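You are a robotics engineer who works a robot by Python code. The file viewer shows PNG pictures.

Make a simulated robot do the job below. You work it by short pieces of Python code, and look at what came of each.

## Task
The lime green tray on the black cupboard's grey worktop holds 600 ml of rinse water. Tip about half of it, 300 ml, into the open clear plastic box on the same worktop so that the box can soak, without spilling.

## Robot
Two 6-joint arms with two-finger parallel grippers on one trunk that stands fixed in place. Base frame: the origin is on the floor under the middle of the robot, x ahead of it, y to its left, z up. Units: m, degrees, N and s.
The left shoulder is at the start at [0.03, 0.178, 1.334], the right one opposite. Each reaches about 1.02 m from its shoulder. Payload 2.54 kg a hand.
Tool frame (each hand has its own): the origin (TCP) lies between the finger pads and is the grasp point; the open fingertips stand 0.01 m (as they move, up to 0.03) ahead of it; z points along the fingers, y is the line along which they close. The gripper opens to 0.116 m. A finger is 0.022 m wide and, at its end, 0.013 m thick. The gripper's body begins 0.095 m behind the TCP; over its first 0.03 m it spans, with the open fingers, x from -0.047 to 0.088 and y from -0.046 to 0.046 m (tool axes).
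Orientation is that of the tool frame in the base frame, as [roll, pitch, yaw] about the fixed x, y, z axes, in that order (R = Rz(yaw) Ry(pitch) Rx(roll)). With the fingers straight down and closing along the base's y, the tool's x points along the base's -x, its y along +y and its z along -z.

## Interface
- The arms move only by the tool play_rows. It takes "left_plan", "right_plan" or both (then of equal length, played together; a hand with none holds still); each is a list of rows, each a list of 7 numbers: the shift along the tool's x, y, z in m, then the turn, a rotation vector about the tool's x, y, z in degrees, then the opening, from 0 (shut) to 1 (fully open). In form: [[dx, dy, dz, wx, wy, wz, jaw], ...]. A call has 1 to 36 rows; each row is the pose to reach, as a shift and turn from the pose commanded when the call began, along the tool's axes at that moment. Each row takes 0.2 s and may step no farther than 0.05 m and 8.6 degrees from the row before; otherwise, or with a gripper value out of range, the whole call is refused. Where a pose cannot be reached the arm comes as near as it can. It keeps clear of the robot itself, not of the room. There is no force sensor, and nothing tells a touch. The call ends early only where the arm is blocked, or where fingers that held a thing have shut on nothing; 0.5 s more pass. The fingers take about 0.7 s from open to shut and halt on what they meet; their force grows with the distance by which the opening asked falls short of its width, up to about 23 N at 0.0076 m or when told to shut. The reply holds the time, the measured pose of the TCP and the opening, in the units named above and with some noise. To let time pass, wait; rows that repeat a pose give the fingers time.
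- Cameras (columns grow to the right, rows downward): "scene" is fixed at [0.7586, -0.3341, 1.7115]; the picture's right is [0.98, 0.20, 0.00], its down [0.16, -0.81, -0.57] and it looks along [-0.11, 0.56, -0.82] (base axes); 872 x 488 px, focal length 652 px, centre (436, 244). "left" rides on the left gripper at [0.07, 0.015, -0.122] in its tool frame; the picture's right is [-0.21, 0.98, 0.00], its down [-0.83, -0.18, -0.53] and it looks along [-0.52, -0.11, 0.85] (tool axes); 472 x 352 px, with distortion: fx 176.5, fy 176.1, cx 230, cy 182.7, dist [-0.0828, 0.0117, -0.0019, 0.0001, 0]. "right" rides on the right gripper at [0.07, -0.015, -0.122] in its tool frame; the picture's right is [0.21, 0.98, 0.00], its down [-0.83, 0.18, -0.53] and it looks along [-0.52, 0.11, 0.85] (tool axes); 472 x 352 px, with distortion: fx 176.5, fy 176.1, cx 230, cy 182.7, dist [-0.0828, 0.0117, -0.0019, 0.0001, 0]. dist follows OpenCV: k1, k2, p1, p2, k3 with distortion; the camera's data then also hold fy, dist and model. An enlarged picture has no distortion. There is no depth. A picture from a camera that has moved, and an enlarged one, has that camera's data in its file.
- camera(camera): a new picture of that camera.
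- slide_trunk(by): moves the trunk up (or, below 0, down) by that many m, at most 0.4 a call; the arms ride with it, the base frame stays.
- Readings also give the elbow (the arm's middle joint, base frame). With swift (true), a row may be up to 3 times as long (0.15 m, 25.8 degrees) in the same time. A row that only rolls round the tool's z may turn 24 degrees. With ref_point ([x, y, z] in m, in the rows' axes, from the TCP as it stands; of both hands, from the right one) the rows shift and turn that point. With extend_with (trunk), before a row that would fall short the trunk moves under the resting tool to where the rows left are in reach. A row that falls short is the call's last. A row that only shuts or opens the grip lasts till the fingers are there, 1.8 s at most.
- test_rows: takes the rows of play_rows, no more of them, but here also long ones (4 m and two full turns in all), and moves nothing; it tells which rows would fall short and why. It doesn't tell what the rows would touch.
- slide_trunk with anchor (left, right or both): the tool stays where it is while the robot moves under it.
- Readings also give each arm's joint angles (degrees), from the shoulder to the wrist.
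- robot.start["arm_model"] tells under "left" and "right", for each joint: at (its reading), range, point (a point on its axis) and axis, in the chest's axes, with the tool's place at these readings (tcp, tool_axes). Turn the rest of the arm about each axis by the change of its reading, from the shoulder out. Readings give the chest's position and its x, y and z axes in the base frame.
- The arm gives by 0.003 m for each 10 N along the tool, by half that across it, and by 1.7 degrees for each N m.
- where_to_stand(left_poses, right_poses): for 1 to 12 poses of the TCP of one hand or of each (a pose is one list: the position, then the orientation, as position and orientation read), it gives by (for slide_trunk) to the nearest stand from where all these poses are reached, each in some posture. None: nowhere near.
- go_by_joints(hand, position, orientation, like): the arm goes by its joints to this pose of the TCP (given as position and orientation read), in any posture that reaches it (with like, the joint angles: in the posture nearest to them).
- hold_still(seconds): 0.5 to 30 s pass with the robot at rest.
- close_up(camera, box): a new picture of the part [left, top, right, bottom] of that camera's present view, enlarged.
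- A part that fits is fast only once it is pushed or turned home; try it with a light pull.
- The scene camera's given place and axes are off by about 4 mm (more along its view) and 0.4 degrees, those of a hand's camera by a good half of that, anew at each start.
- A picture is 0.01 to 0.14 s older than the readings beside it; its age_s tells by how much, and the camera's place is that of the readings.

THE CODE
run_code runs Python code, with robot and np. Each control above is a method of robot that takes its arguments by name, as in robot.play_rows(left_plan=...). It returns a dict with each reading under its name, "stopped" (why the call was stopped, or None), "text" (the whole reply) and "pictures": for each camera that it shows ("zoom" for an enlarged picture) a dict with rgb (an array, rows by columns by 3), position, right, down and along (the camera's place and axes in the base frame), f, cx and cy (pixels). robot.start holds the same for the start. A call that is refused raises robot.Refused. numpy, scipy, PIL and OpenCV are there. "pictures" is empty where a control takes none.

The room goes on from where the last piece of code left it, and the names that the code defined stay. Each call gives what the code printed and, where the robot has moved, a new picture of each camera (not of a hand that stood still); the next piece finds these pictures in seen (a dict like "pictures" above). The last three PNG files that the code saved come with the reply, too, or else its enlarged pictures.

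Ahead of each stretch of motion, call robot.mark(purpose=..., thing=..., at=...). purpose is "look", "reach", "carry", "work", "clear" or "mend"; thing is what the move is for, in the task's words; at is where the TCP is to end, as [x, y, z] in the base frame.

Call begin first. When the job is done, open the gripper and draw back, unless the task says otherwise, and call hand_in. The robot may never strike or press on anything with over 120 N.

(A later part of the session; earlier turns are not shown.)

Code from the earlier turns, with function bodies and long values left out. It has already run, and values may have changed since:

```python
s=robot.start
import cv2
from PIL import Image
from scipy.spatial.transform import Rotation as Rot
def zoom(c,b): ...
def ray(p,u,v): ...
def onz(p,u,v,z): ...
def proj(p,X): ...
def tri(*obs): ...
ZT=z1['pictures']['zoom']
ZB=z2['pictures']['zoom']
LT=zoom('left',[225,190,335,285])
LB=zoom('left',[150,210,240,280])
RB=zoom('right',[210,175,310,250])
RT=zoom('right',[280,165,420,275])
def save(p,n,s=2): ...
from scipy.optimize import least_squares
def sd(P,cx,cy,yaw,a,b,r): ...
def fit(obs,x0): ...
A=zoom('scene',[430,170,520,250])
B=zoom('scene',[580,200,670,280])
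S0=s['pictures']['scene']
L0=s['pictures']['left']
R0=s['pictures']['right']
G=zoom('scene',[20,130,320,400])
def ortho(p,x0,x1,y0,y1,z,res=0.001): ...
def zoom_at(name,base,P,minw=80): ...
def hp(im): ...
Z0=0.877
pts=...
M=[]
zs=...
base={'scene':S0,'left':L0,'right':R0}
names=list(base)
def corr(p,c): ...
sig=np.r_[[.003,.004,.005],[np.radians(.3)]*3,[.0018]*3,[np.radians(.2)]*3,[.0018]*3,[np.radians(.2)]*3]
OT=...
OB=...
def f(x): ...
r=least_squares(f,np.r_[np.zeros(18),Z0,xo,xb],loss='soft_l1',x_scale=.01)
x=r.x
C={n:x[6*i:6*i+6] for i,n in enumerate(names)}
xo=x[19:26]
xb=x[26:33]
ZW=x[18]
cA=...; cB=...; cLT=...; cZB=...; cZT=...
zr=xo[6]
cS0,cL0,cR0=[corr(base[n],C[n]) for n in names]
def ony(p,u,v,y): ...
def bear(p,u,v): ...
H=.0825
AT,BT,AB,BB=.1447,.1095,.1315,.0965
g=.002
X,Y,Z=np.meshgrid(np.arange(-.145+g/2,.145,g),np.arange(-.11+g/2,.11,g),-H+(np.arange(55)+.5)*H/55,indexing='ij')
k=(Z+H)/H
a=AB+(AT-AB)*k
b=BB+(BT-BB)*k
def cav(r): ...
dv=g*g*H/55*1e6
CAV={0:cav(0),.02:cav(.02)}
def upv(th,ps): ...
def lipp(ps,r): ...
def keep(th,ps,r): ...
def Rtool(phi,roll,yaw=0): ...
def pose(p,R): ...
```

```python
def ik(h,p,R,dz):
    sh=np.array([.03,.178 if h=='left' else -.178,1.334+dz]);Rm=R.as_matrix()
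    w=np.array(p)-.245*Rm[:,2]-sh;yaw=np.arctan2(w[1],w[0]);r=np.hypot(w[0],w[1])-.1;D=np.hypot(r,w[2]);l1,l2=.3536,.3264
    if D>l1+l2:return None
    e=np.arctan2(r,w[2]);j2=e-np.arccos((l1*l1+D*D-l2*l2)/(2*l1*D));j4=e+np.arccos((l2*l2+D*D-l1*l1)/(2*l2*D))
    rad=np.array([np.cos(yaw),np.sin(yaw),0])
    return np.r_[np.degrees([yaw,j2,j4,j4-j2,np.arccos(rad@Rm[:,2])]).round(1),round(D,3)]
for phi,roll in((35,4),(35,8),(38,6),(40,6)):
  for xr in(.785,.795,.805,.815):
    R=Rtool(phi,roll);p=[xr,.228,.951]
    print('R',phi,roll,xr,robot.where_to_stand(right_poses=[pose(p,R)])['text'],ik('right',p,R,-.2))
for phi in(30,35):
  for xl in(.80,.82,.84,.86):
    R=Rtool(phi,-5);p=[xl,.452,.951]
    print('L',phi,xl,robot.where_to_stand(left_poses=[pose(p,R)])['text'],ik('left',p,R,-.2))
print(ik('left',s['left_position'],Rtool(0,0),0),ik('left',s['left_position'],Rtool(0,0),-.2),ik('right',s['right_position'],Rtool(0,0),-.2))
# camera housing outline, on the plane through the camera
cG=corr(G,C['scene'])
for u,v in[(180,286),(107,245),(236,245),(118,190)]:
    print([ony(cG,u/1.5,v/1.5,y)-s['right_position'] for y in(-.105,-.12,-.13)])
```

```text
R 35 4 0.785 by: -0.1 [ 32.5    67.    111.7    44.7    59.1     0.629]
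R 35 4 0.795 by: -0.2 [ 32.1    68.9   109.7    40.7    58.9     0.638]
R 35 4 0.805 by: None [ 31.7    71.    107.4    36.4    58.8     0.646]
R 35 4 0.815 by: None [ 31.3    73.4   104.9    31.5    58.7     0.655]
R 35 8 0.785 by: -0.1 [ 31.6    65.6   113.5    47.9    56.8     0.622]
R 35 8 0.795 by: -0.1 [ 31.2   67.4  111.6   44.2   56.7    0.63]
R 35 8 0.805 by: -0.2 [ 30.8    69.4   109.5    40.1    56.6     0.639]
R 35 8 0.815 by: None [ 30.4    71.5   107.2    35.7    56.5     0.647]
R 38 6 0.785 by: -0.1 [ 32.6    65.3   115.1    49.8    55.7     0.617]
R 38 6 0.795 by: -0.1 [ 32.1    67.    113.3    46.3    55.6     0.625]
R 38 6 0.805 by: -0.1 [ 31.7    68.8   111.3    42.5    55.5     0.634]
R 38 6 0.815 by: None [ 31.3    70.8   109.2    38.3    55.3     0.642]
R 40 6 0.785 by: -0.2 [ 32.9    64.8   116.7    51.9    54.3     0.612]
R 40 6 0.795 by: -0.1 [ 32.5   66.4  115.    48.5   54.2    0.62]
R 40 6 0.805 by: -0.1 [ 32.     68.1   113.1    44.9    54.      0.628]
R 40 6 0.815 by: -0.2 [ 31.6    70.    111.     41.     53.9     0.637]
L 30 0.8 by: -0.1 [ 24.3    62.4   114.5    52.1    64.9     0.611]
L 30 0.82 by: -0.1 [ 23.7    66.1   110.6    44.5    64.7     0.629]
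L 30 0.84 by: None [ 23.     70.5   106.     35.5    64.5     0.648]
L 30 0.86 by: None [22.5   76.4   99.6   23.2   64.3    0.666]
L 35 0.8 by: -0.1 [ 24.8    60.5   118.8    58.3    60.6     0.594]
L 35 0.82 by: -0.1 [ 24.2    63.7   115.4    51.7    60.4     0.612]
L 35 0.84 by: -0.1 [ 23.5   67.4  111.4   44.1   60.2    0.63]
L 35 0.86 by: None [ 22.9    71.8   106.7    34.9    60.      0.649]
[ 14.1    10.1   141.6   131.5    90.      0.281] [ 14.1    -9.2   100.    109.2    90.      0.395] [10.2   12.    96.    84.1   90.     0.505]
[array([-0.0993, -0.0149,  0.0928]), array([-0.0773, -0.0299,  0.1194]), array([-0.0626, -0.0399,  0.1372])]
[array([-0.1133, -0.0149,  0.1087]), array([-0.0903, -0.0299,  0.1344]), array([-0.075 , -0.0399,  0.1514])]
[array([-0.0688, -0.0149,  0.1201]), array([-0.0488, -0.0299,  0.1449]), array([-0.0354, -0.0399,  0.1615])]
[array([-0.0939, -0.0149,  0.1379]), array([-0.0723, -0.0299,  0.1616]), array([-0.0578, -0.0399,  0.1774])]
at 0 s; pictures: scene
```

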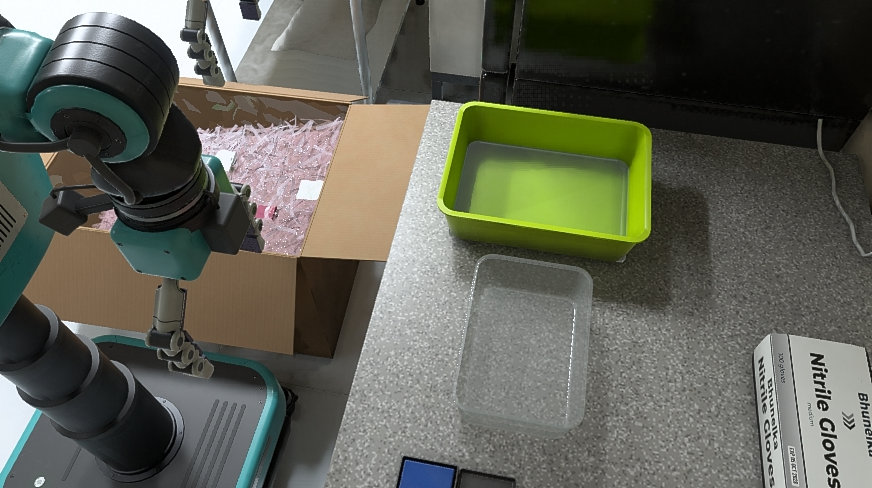

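```python
T0p=np.array([xo[0],xo[1],xo[6]]);T0R=Rot.from_euler('z',xo[2])
GR={'right':(np.array([.792,.2285,.950]),Rtool(37,5)),'left':(np.array([.812,.452,.950]),Rtool(37,-5))}
def tiltR(th,ps,yaw=0):
    p=np.radians(ps);ax=np.array([np.cos(p),np.sin(p),0])
    return Rot.from_euler('z',yaw,degrees=True)*Rot.from_rotvec(ax*np.radians(th))
# outer shell of the tray
def rr(a,b,r,n=240):
    P=[]
    for sx,sy,a0 in((1,1,0),(-1,1,90),(-1,-1,180),(1,-1,270)):
        t=np.radians(a0+np.linspace(0,90,10));P+=list(np.c_[sx*(a-r)+r*np.cos(t),sy*(b-r)+r*np.sin(t)])
    P=np.array(P+[P[0]]);d=np.r_[0,np.cumsum(np.linalg.norm(np.diff(P,axis=0),axis=1))];u=np.linspace(0,d[-1],n)
    return np.c_[np.interp(u,d,P[:,0]),np.interp(u,d,P[:,1])]
SH=np.vstack([np.c_[rr(AB+.003+(AT-AB)*k,BB+.003+(BT-BB)*k,.015),np.full(240,-.085*(1-k))] for k in np.linspace(0,1,18)])
PS=38;LIP=lipp(PS,.02)
for th in(24,28,32,37):
    R=tiltR(th,PS);lip=np.array([.79,.075,1.028]);p=lip-R.apply(LIP);W=R.apply(SH)+p
    near=np.abs(sd(W,*xb[:6]))<.012
    print(th,'centre',p,'lowest',W[W[:,2].argmin()],'over rim',W[near,2].min()-xb[6])
    for h,(gp,gR) in GR.items():
        q=p+R.apply(gp-T0p);print('  ',h,q,(R*gR).as_matrix()[:,2],ik(h,q,R*gR,-.15))
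for h,(gp,gR) in GR.items():print(h,ik(h,gp,gR,-.15),ik(h,gp+[-.02,0,.1],gR,-.15))
print('carton flap',tri((cS0,387,261),(cL0,660/2.5,323/2.5)))
```

```text
24 centre [0.6619 0.1689 1.096 ] lowest [0.7609 0.1103 0.9553] over rim 0.01968464055080854
   right [0.6524 0.0659 1.0529] [ 0.3858  0.3461 -0.8552] [ 16.8    35.    130.4    95.4    62.      0.458]
   left [0.6811 0.2782 1.1195] [ 0.3799  0.2144 -0.8998] [  4.9    29.1   118.     88.9    66.6     0.486]
28 centre [0.665  0.1648 1.1065] lowest [0.7579 0.1142 0.9587] over rim 0.02324040476648026
   right [0.6536 0.0644 1.0582] [ 0.3491  0.3931 -0.8507] [ 15.2    35.3   129.1    93.8    63.9     0.465]
   left [0.6854 0.2728 1.1351] [ 0.3412  0.264  -0.9022] [  3.     29.7   114.4    84.7    69.2     0.503]
32 centre [0.6686 0.1602 1.1167] lowest [0.755  0.1179 0.9624] over rim 0.026803426300842537
   right [0.655  0.0626 1.0634] [ 0.3127  0.4396 -0.842 ] [ 13.6    35.8   128.     92.2    66.      0.472]
   left [0.6903 0.2665 1.1503] [ 0.3025  0.3136 -0.9001] [  1.1    30.9   110.9    80.1    72.      0.521]
37 centre [0.6737 0.1537 1.1287] lowest [0.7516 0.1222 0.9675] over rim 0.033022162332483784
   right [0.6571 0.0599 1.0697] [ 0.2679  0.497  -0.8254] [ 11.7    36.8   126.7    90.     68.7     0.481]
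   left [0.6974 0.2574 1.1683] [ 0.2543  0.3752 -0.8914] [ -1.2    33.    106.7    73.7    75.7     0.544]
right [ 32.4    72.1   116.9    44.8    56.9     0.629] [ 33.2    59.9   110.9    51.     57.2     0.614]
left [ 24.6    66.8   123.2    56.4    58.8     0.599] [ 25.3    54.4   116.4    62.     59.1     0.583]
carton flap (array([0.5232, 0.3682, 0.5895]), [0.013, 0.013])
at 0 s; pictures: none, as the robot has not moved
```

```python
from scipy.spatial.transform import Slerp
HS=('left','right')
def meas(r,h):return np.array(r[h+'_position']),Rot.from_euler('xyz',r[h+'_orientation'],degrees=True)
def rows(h,path):
    p0,R_=cmd[h];return [list(map(float,np.r_[R_.inv().apply(p-p0),(R_.inv()*R).as_rotvec(degrees=True),j])) for p,R,j in path]
def show(r):
    print('t',r['t'],'stopped',r['stopped'],'chest',r.get('chest position'))
    for h in HS:
        p,R=meas(r,h);print(h,p,'err',p-cmd[h][0],(R*cmd[h][1].inv()).as_rotvec(degrees=True).round(2),'w',r[h+'_width'],r[h+'_joint angles'])
def test(P):
    return robot.test_rows(**{h+'_plan':rows(h,P[h]) for h in P})['text']
def play(P):
    global last
    last=robot.play_rows(**{h+'_plan':rows(h,P[h]) for h in P})
    for h in P:cmd[h]=P[h][-1][:2]
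    show(last)
    if last['stopped']:print(last['text'])
    return last
def ease(t):return t*t*(3-2*t)
def slerp(a,b,t):return Rot.from_rotvec((b*a.inv()).as_rotvec()*t)*a
def bez(P,t):
    P=[np.array(p,float) for p in P]
    while len(P)>1:P=[a+(b-a)*t for a,b in zip(P,P[1:])]
    return P[0]
PRE={h:GR[h][0]-.07*GR[h][1].as_matrix()[:,2] for h in HS}
robot.mark(purpose='reach',thing='lime green tray',at=list(map(float,PRE['right'])))
r=robot.slide_trunk(by=-.15);print(r['text'])
cmd={h:(meas(r,h)[0],Rtool(0,0)) for h in HS}
P={}
for h in HS:
    p0,R_=cmd[h];c=PRE[h]-.07*GR[h][1].as_matrix()[:,2]
    P[h]=[(bez([p0,(p0+c)/2+[0,0,.01],c,PRE[h]],ease(t)),slerp(R_,GR[h][1],ease(t)),1-.68*min(1,t*1.4)) for t in np.arange(1,18)/17]
print(test(P))
```

```text
t: 2.6
left_position: [0.3847, 0.2675, 1.0321]
left_orientation: [-180.0, -0.1, 180.0]
left_width: 0.1163
left_joint angles: [14.1, 9.5, 0.0, 141.2, 0.0, 89.9, -14.1]
left_elbow: [0.0868, 0.1945, 1.5329]
right_position: [0.5204, -0.0912, 1.0519]
right_orientation: [-179.8, 0.0, -180.0]
right_width: 0.1161
right_joint angles: [-10.2, 24.0, 0.0, 129.7, 0.0, 90.0, 10.2]
right_elbow: [0.1709, -0.1526, 1.5098]
trunk travel left (down, up): [-0.232, 0.308]
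chest position: [0.0037, 0.0012, 1.1846]
chest axes: [[1.0, 0.0, -0.0026], [0.0, 1.0, -0.0005], [0.0026, 0.0005, 1.0]]
every row is in reach
at 3 s; pictures: scene, right, left
```

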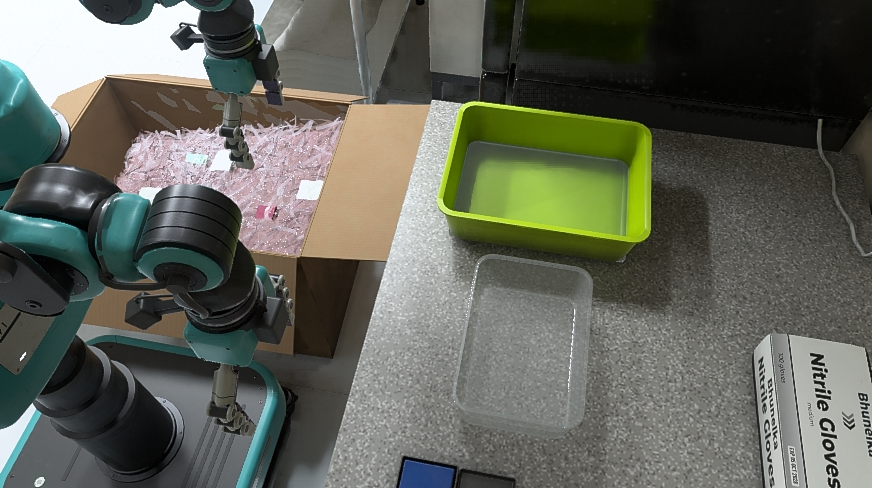

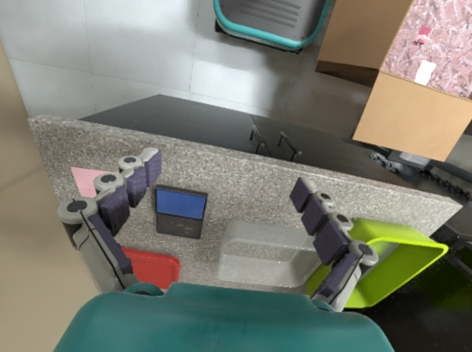

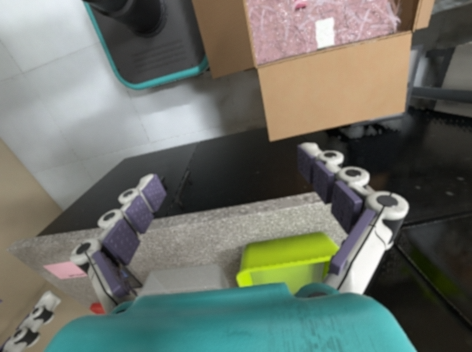

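```python
robot.mark(purpose='reach',thing='lime green tray',at=list(map(float,PRE['right'])))
r=play(P)
```

```text
t 7.3 stopped None chest [0.005, 0.0027, 1.1837]
left [0.768  0.4549 1.0054] err [-0.0019 -0.002  -0.0003] [-0.27 -0.08  0.03] w 0.0384 [26.6, 54.2, 0.0, 124.9, 22.8, 59.2, -31.1]
right [0.7493 0.2241 1.0075] err [-0.0006  0.0005  0.0018] [-0.05 -0.06  0.03] w 0.0381 [-34.0, 58.6, 0.0, 120.0, -19.3, 57.3, 41.4]
at 7 s; pictures: scene, right, left
```

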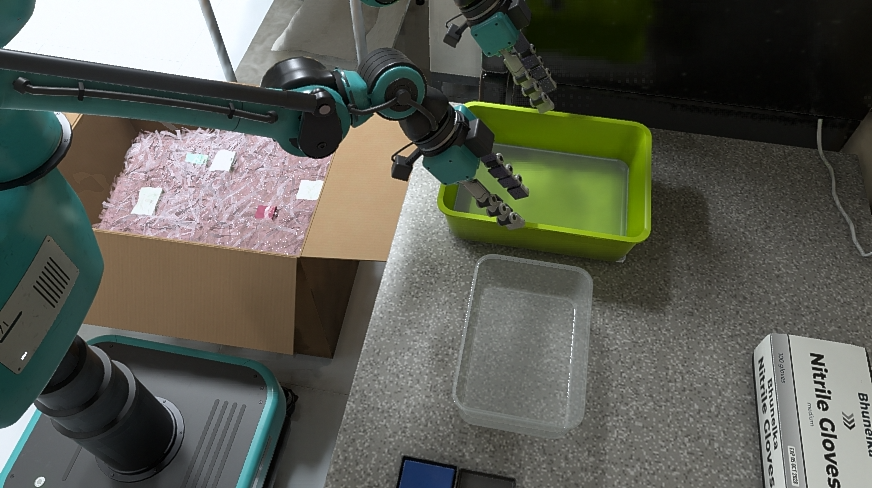

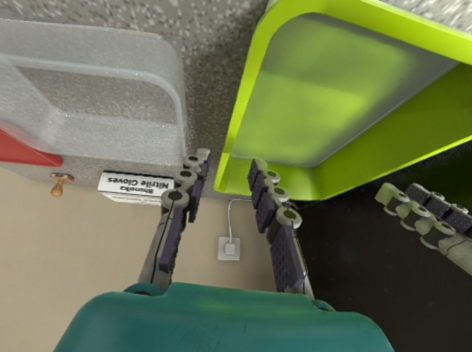

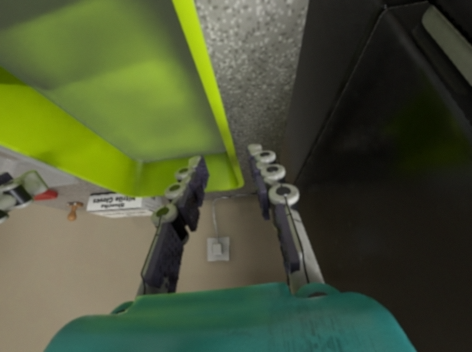

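```python
def cc(n,p,r):
    if n=='scene':return corr(p,C[n])
    Q=meas(r,n)[1]*Rtool(0,0).inv();return corr(p,np.r_[Q.apply(C[n][:3]),Q.apply(C[n][3:])])
RIMO=np.c_[rr(xo[3],xo[4],xo[5]),np.zeros(240)];RIMI=np.c_[rr(AT,BT,.02),np.zeros(240)]
BOX=np.c_[rr(*xb[3:6]),np.zeros(240)]+[xb[0],xb[1],xb[6]]
def over(p,curves,name,sc=2.5):
    im=cv2.resize(p['rgb'].astype(np.uint8),None,fx=sc,fy=sc,interpolation=cv2.INTER_CUBIC)
    for Q,col in curves:
        d=Q-p['position'];ok=d@p['along']/np.linalg.norm(d,axis=1)>.42
        if ok.any():
            for u,v in proj(p,Q[ok]):cv2.circle(im,(int(u*sc),int(v*sc)),1,col,-1)
    Image.fromarray(im).save(name)
V1={n:cc(n,seen[n],r) for n in HS}
for n in HS:over(V1[n],[(T0R.apply(RIMO)+T0p,(255,0,0)),(T0R.apply(RIMI)+T0p,(0,0,255)),(BOX,(255,0,0))],n+'.png')
```

```text
at 7 s; pictures: left.png, right.png
```

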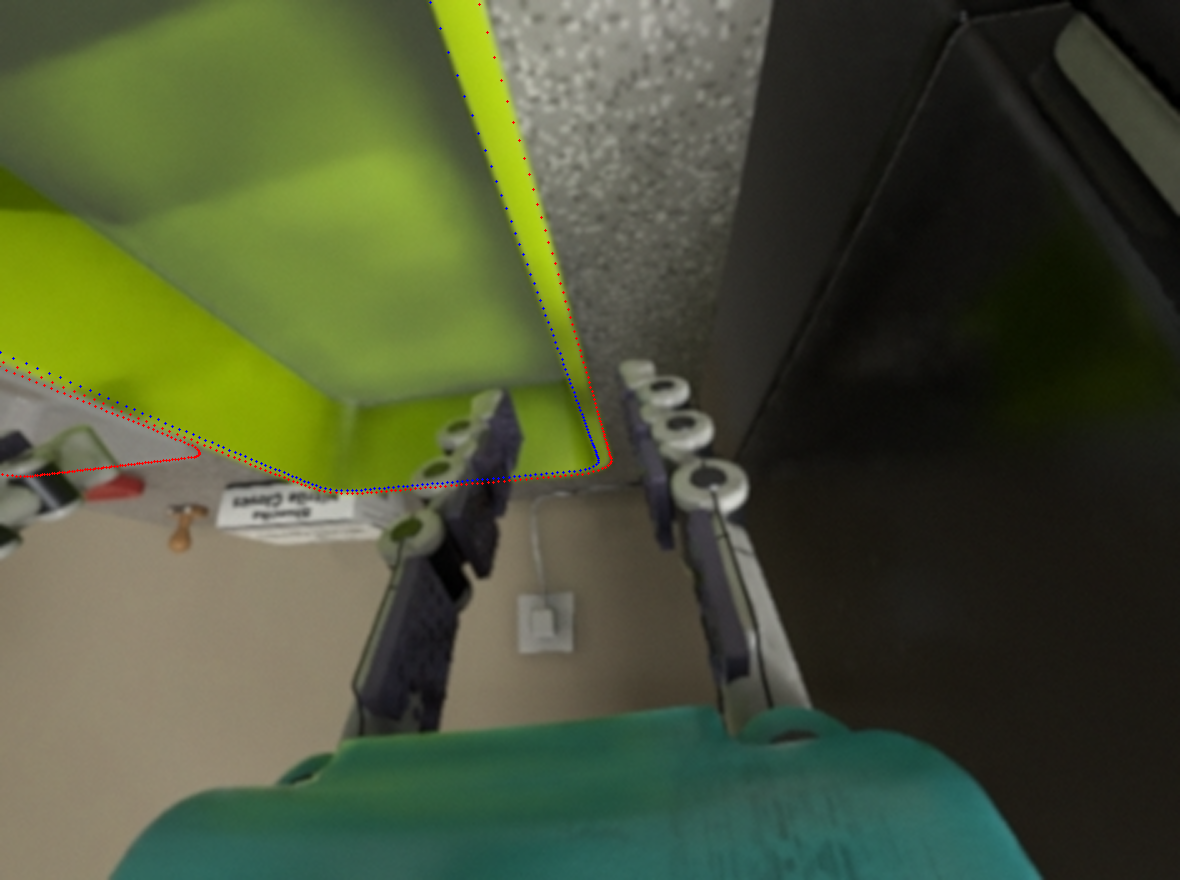

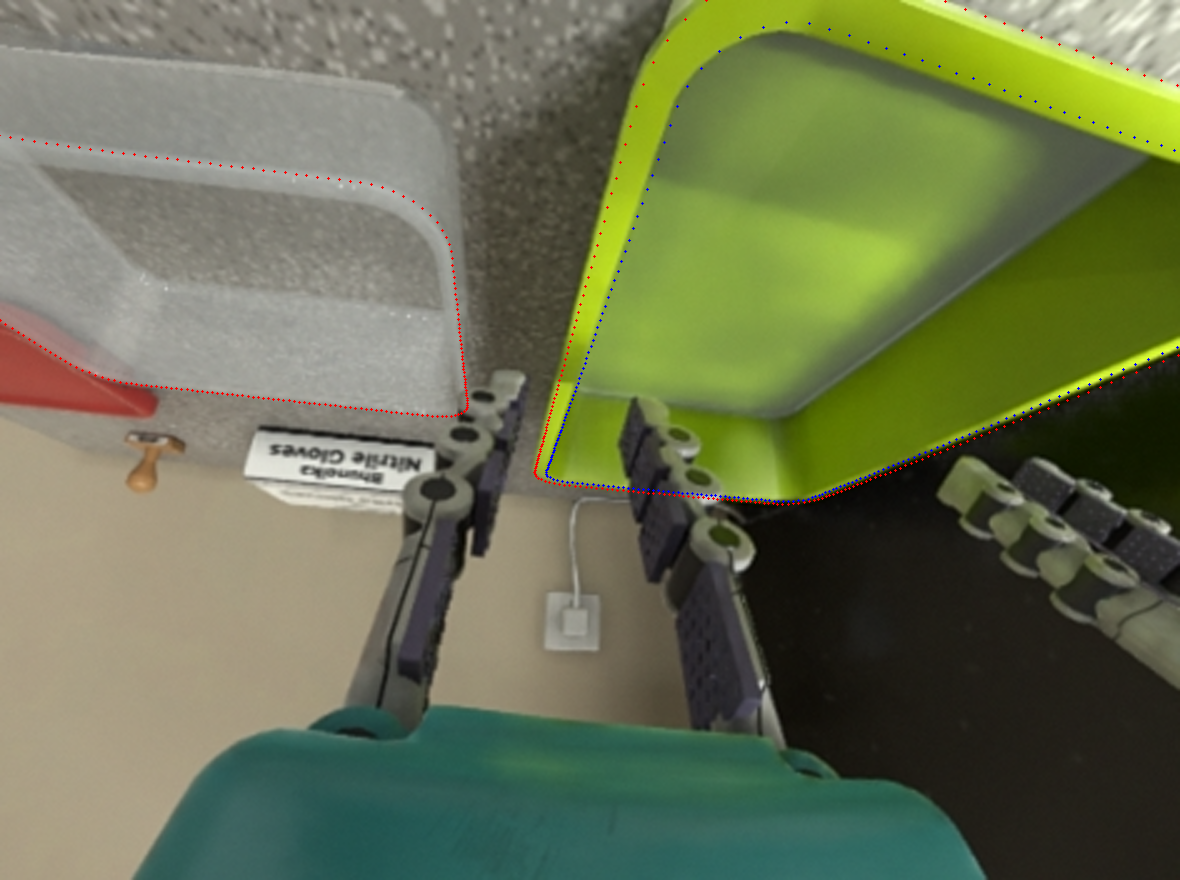

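```python
GR={'right':(np.array([.793,.2275,.949]),Rtool(37,5)),'left':(np.array([.813,.4535,.951]),Rtool(37,-4.8))}
P={h:[(cmd[h][0]+(GR[h][0]-cmd[h][0])*ease(t),slerp(cmd[h][1],GR[h][1],t),.32) for t in np.arange(1,7)/6] for h in HS}
t_=test(P);print(t_)
if 'every row' in t_:
    robot.mark(purpose='reach',thing='lime green tray',at=list(map(float,GR['right'][0])))
    r=play(P)
    V2={n:cc(n,robot.camera(camera=n)['pictures'][n],r) for n in HS}
    for n in HS:over(V2[n],[(T0R.apply(RIMO)+T0p,(255,0,0)),(T0R.apply(RIMI)+T0p,(0,0,255)),(BOX,(255,0,0))],n+'.png')
```

```text
every row is in reach
t 8.9 stopped None chest [0.0055, 0.0029, 1.1837]
left [0.8127 0.4523 0.9497] err [-0.0003 -0.0012 -0.0013] [-0.    0.05  0.19] w 0.0384 [24.5, 65.3, 0.0, 123.8, 21.3, 58.5, -29.0]
right [0.7918 0.2287 0.95  ] err [-0.0012  0.0012  0.001 ] [-0.05 -0.06  0.03] w 0.0381 [-32.5, 70.5, 0.0, 117.8, -18.4, 56.8, 39.6]
at 9 s; pictures: scene, right, left, left.png, right.png
```

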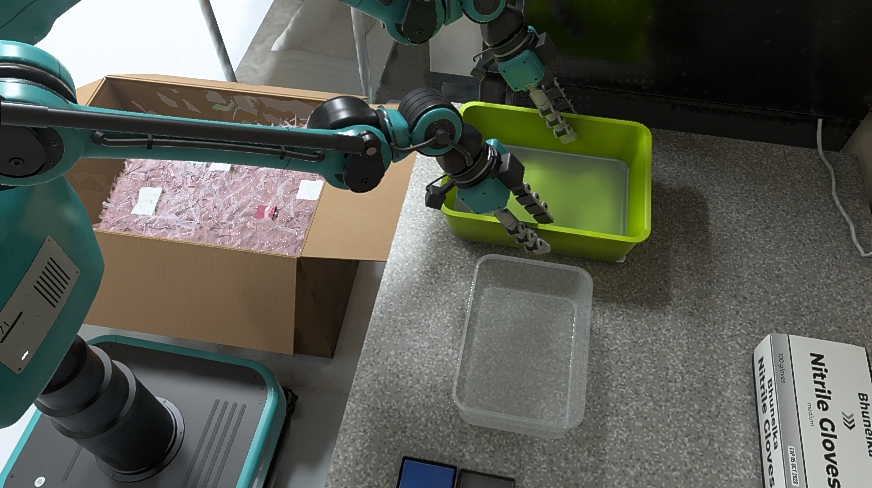

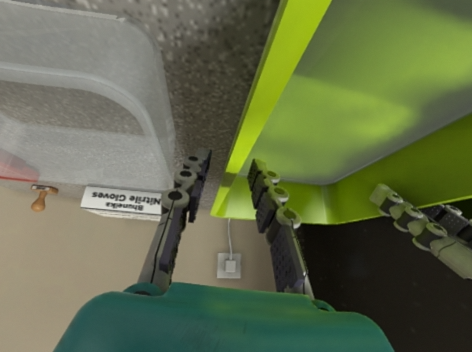

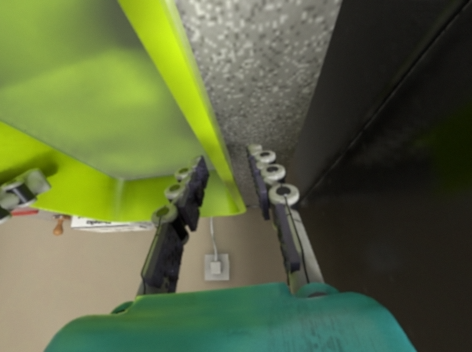

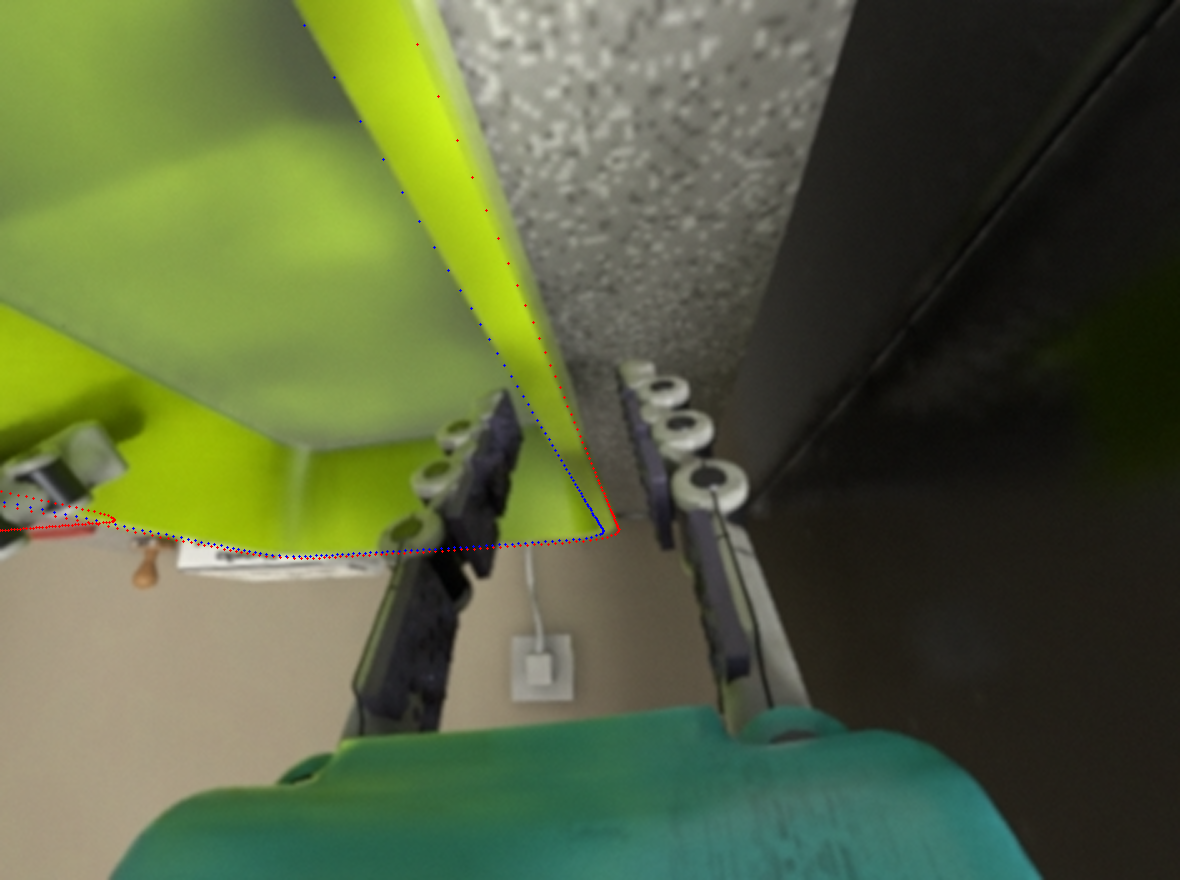

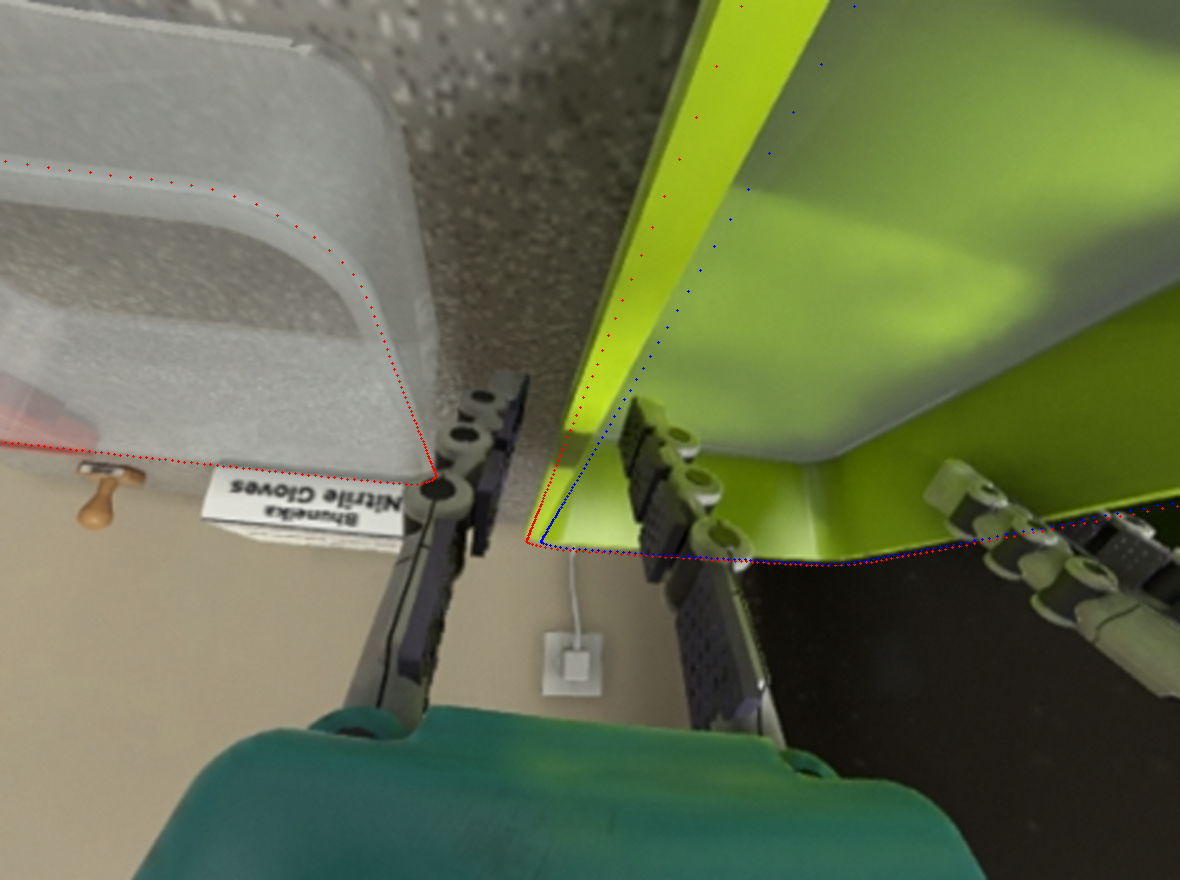

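```python
d={'right':np.array([0,-.002,0]),'left':np.array([0,-.0007,0])}
P={h:[(cmd[h][0]+d[h]*t,cmd[h][1],j) for t,j in((.6,.2),(.9,.1),(1,0))] for h in HS}
robot.mark(purpose='reach',thing='lime green tray',at=list(map(float,P['right'][-1][0])))
r=play(P)
GRASP={h:cmd[h] for h in HS}
z=zoom('scene',[420,60,680,280]);over(corr(z,C['scene']),[(T0R.apply(RIMO)+T0p,(255,0,0))],'A.png',1.5)
```

```text
t 10.0 stopped None chest [0.0068, 0.0025, 1.1834]
left [0.8122 0.4485 0.9509] err [-0.0008 -0.0043 -0.0001] [-1.13  0.17 -0.04] w 0.0035 [24.5, 65.5, 0.0, 123.5, 22.2, 59.0, -28.8]
right [0.791  0.2293 0.9491] err [-0.002   0.0038  0.0001] [0.94 0.27 0.04] w 0.0034 [-32.3, 70.3, 0.0, 118.3, -17.6, 56.3, 39.5]
at 10 s; pictures: scene, right, left, A.png
```

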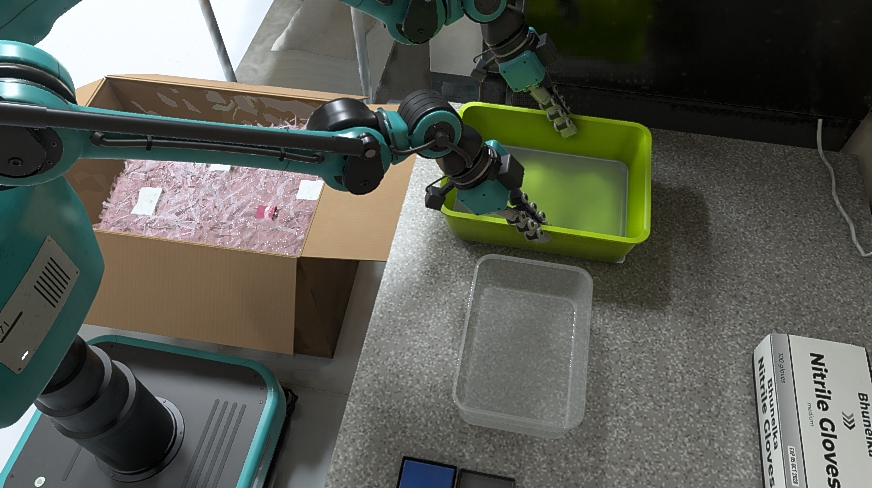

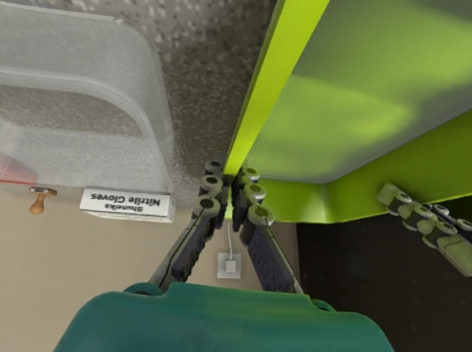

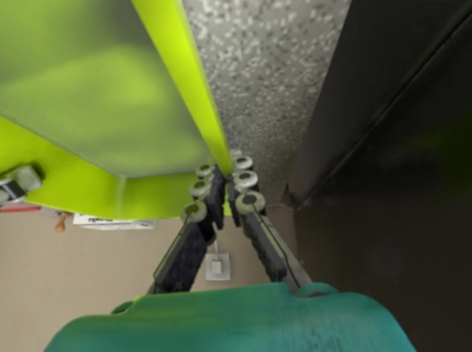

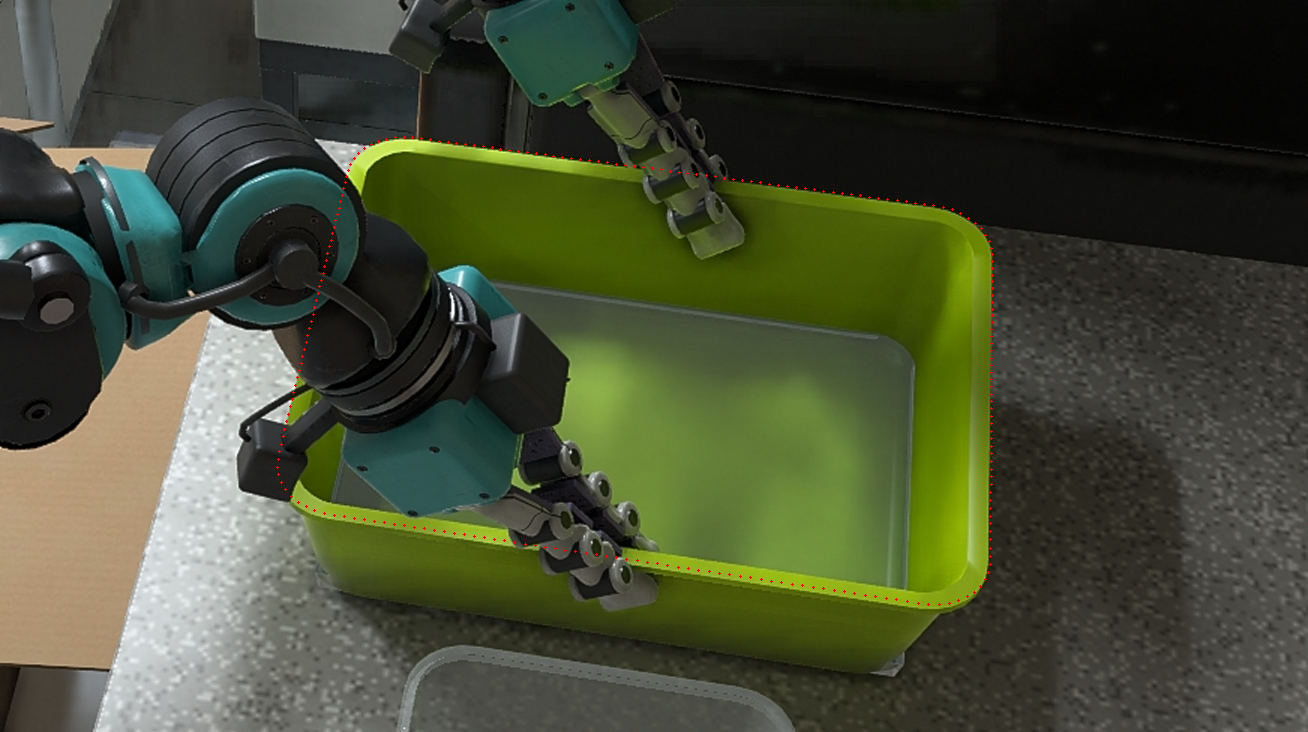

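```python
REL={'right':np.array([0,.0025,0]),'left':np.array([0,-.0025,0])}
def hands(path,rel=None):
    return {h:[(p+R.apply(GRASP[h][0]+REL[h]*(1 if rel is None else rel[i])-T0p),R*GRASP[h][1],0.) for i,(p,R) in enumerate(path)] for h in HS}
I_=Rot.identity()
UP=T0p+[-.035,-.005,.10]
ts=np.arange(1,13)/12
path=[(bez([T0p,T0p+[0,0,.06],UP],ease(t)),I_) for t in ts]
P=hands(path,np.minimum(1,ts*6));t_=test(P);print(t_)
if 'every row' in t_:
    robot.mark(purpose='carry',thing='lime green tray',at=list(map(float,P['right'][-1][0])))
    r=play(P);TR=path[-1]
    z=corr(zoom('scene',[380,20,680,260]),C['scene']);over(z,[(TR[1].apply(T0R.apply(RIMO))+TR[0],(255,0,0))],'A.png',1.5)
```

```text
every row is in reach
t 13.0 stopped None chest [0.007, 0.0025, 1.1834]
left [0.7778 0.4442 1.0516] err [-0.0002 -0.0011  0.0006] [-0.98  0.18  0.38] w 0.0035 [25.4, 50.6, 0.0, 118.9, 22.5, 59.2, -29.5]
right [0.7562 0.2243 1.0488] err [-0.0018  0.0013 -0.0002] [ 1.1   0.16 -0.04] w 0.0034 [-33.4, 55.5, 0.0, 114.8, -18.2, 56.5, 41.0]
at 13 s; pictures: scene, right, left, A.png
```

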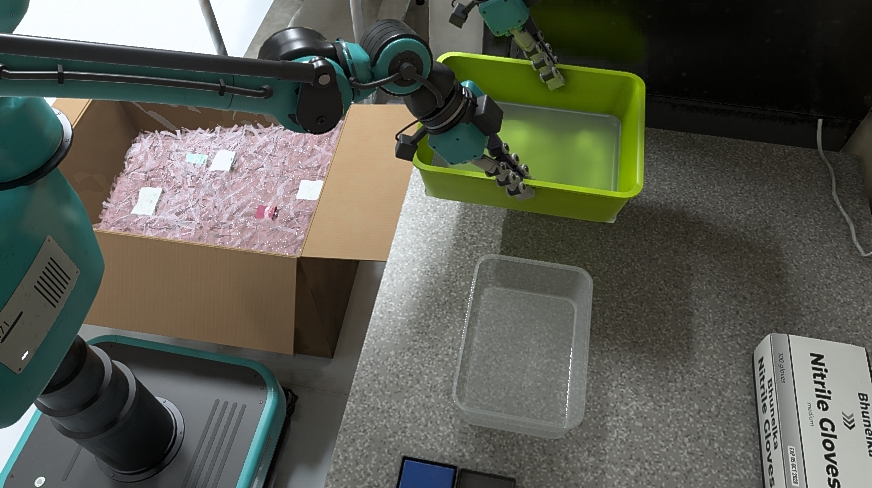

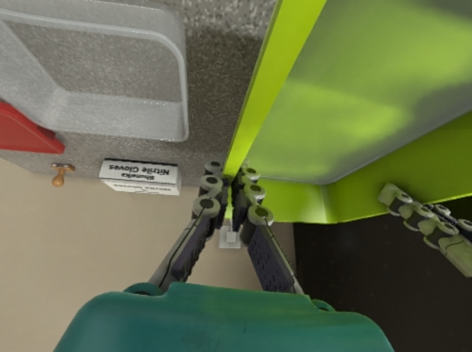

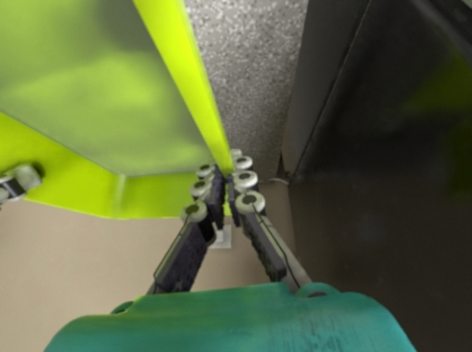

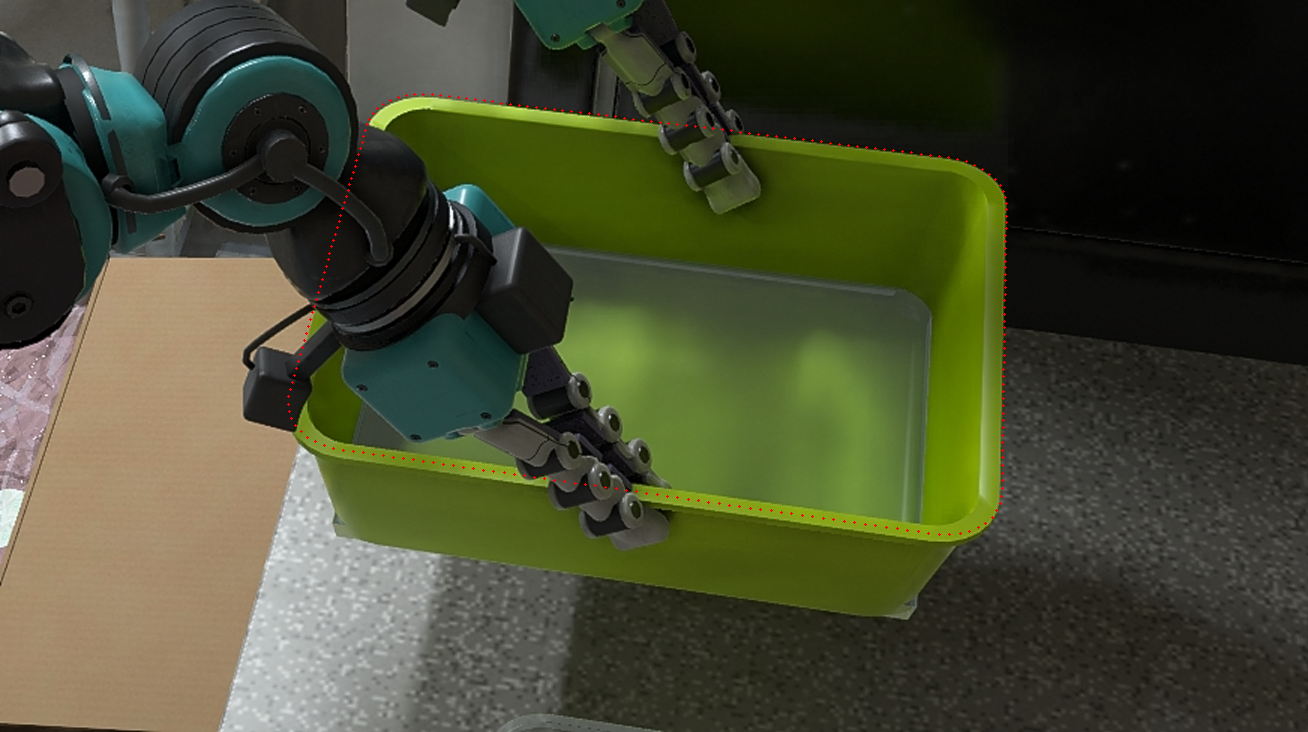

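```python
def tp(lip,th):
    R=tiltR(th,PS);return (np.array(lip)-R.apply(LIP),R)
def clear(path):
    o=[]
    for p,R in path:
        W=R.apply(SH)+p;near=np.abs(sd(W,*xb[:6]))<.012
        o.append(W[near,2].min()-xb[6] if near.any() else 1)
    return np.array(o)
l0=UP+LIP;l1=np.array([.788,.078,1.028])
ts=np.arange(1,23)/22
path=[tp(bez([l0,(l0+l1)/2+[0,0,.012],l1],ease(t)),22*ease(max(0,(t-.15)/.85))) for t in ts]
print(clear(path))
P=hands(path);t_=test(P);print(t_)
def look(tag=''):
    global zs,zr_,zl_
    zs=corr(zoom('scene',[400,170,640,400]),C['scene'])
    over(zs,[(TR[1].apply(T0R.apply(RIMO))+TR[0],(255,0,0))],'A.png',1.5)
if 'every row' in t_ and clear(path).min()>.012:
    robot.mark(purpose='carry',thing='lime green tray',at=list(map(float,P['right'][-1][0])))
    r=play(P);TR=path[-1];look()
```

```text
[1.     1.     1.     1.     1.     1.     0.1019 0.0561 0.0255 0.0243
 0.023  0.0216 0.0208 0.0207 0.021  0.0215 0.0225 0.0217 0.0202 0.0188
 0.0176 0.0175]
every row is in reach
t 17.8 stopped None chest [0.0063, 0.0001, 1.1827]
left [0.6789 0.2809 1.1106] err [ 0.0005 -0.0009 -0.0011] [-1.09  0.06  0.21] w 0.0035 [6.0, 27.9, 0.0, 119.6, -8.6, 65.4, -7.2]
right [0.6491 0.0712 1.0488] err [-0.0015  0.0018 -0.0001] [ 0.95  0.16 -0.48] w 0.0034 [-17.9, 33.8, 0.0, 131.6, 12.8, 60.7, 22.9]
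at 19 s; pictures: scene, right, left, A.png
```

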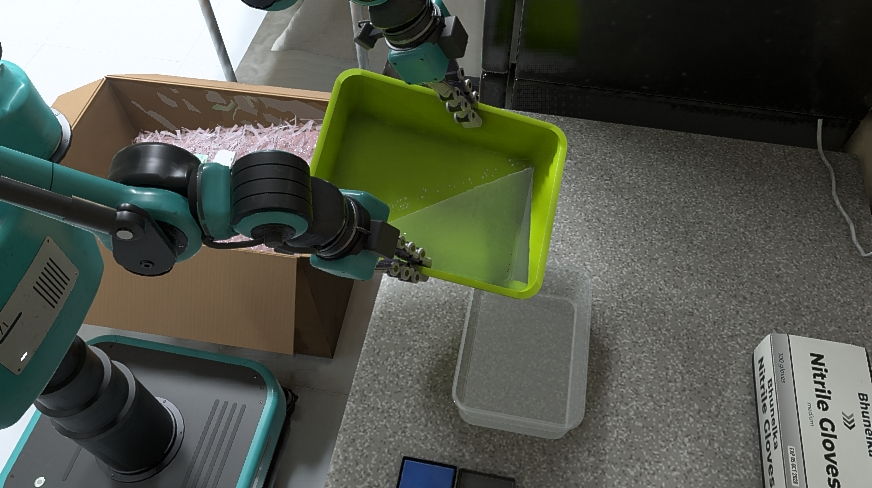

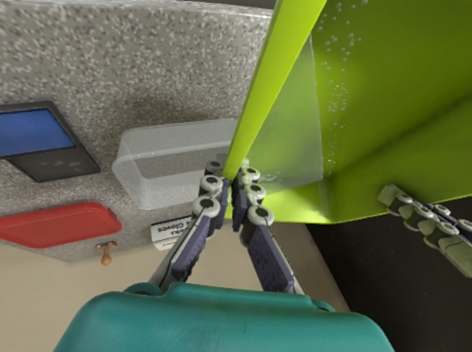

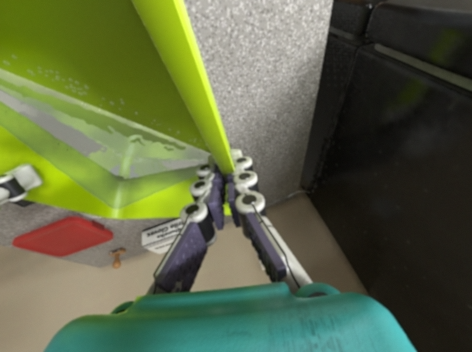

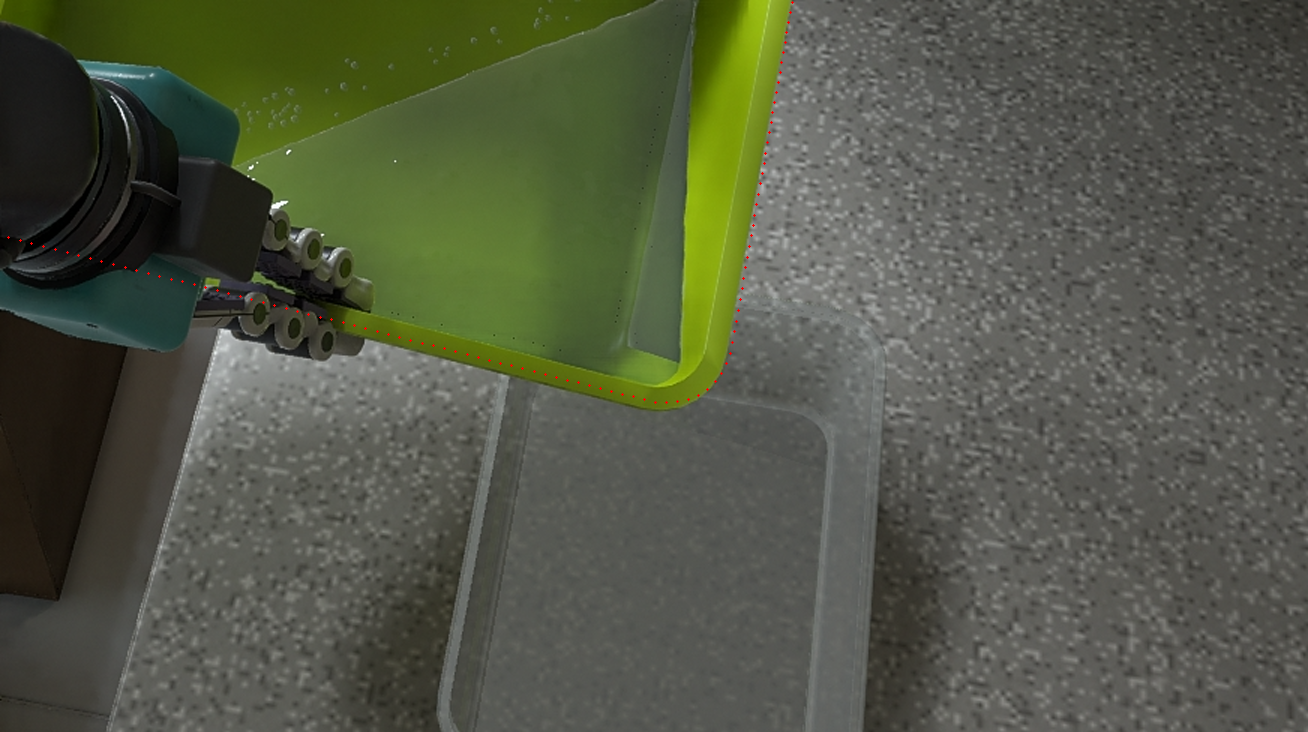

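```python
W22=corr(zoom('scene',[310,60,590,310]),C['scene']);save(W22,'A.png',2)
RW22=cc('right',zoom('right',[230,20,400,235]),r);save(RW22,'B.png',2.5)
r22=r;TR22=TR
```

```text
at 20 s; pictures: A.png, B.png
```

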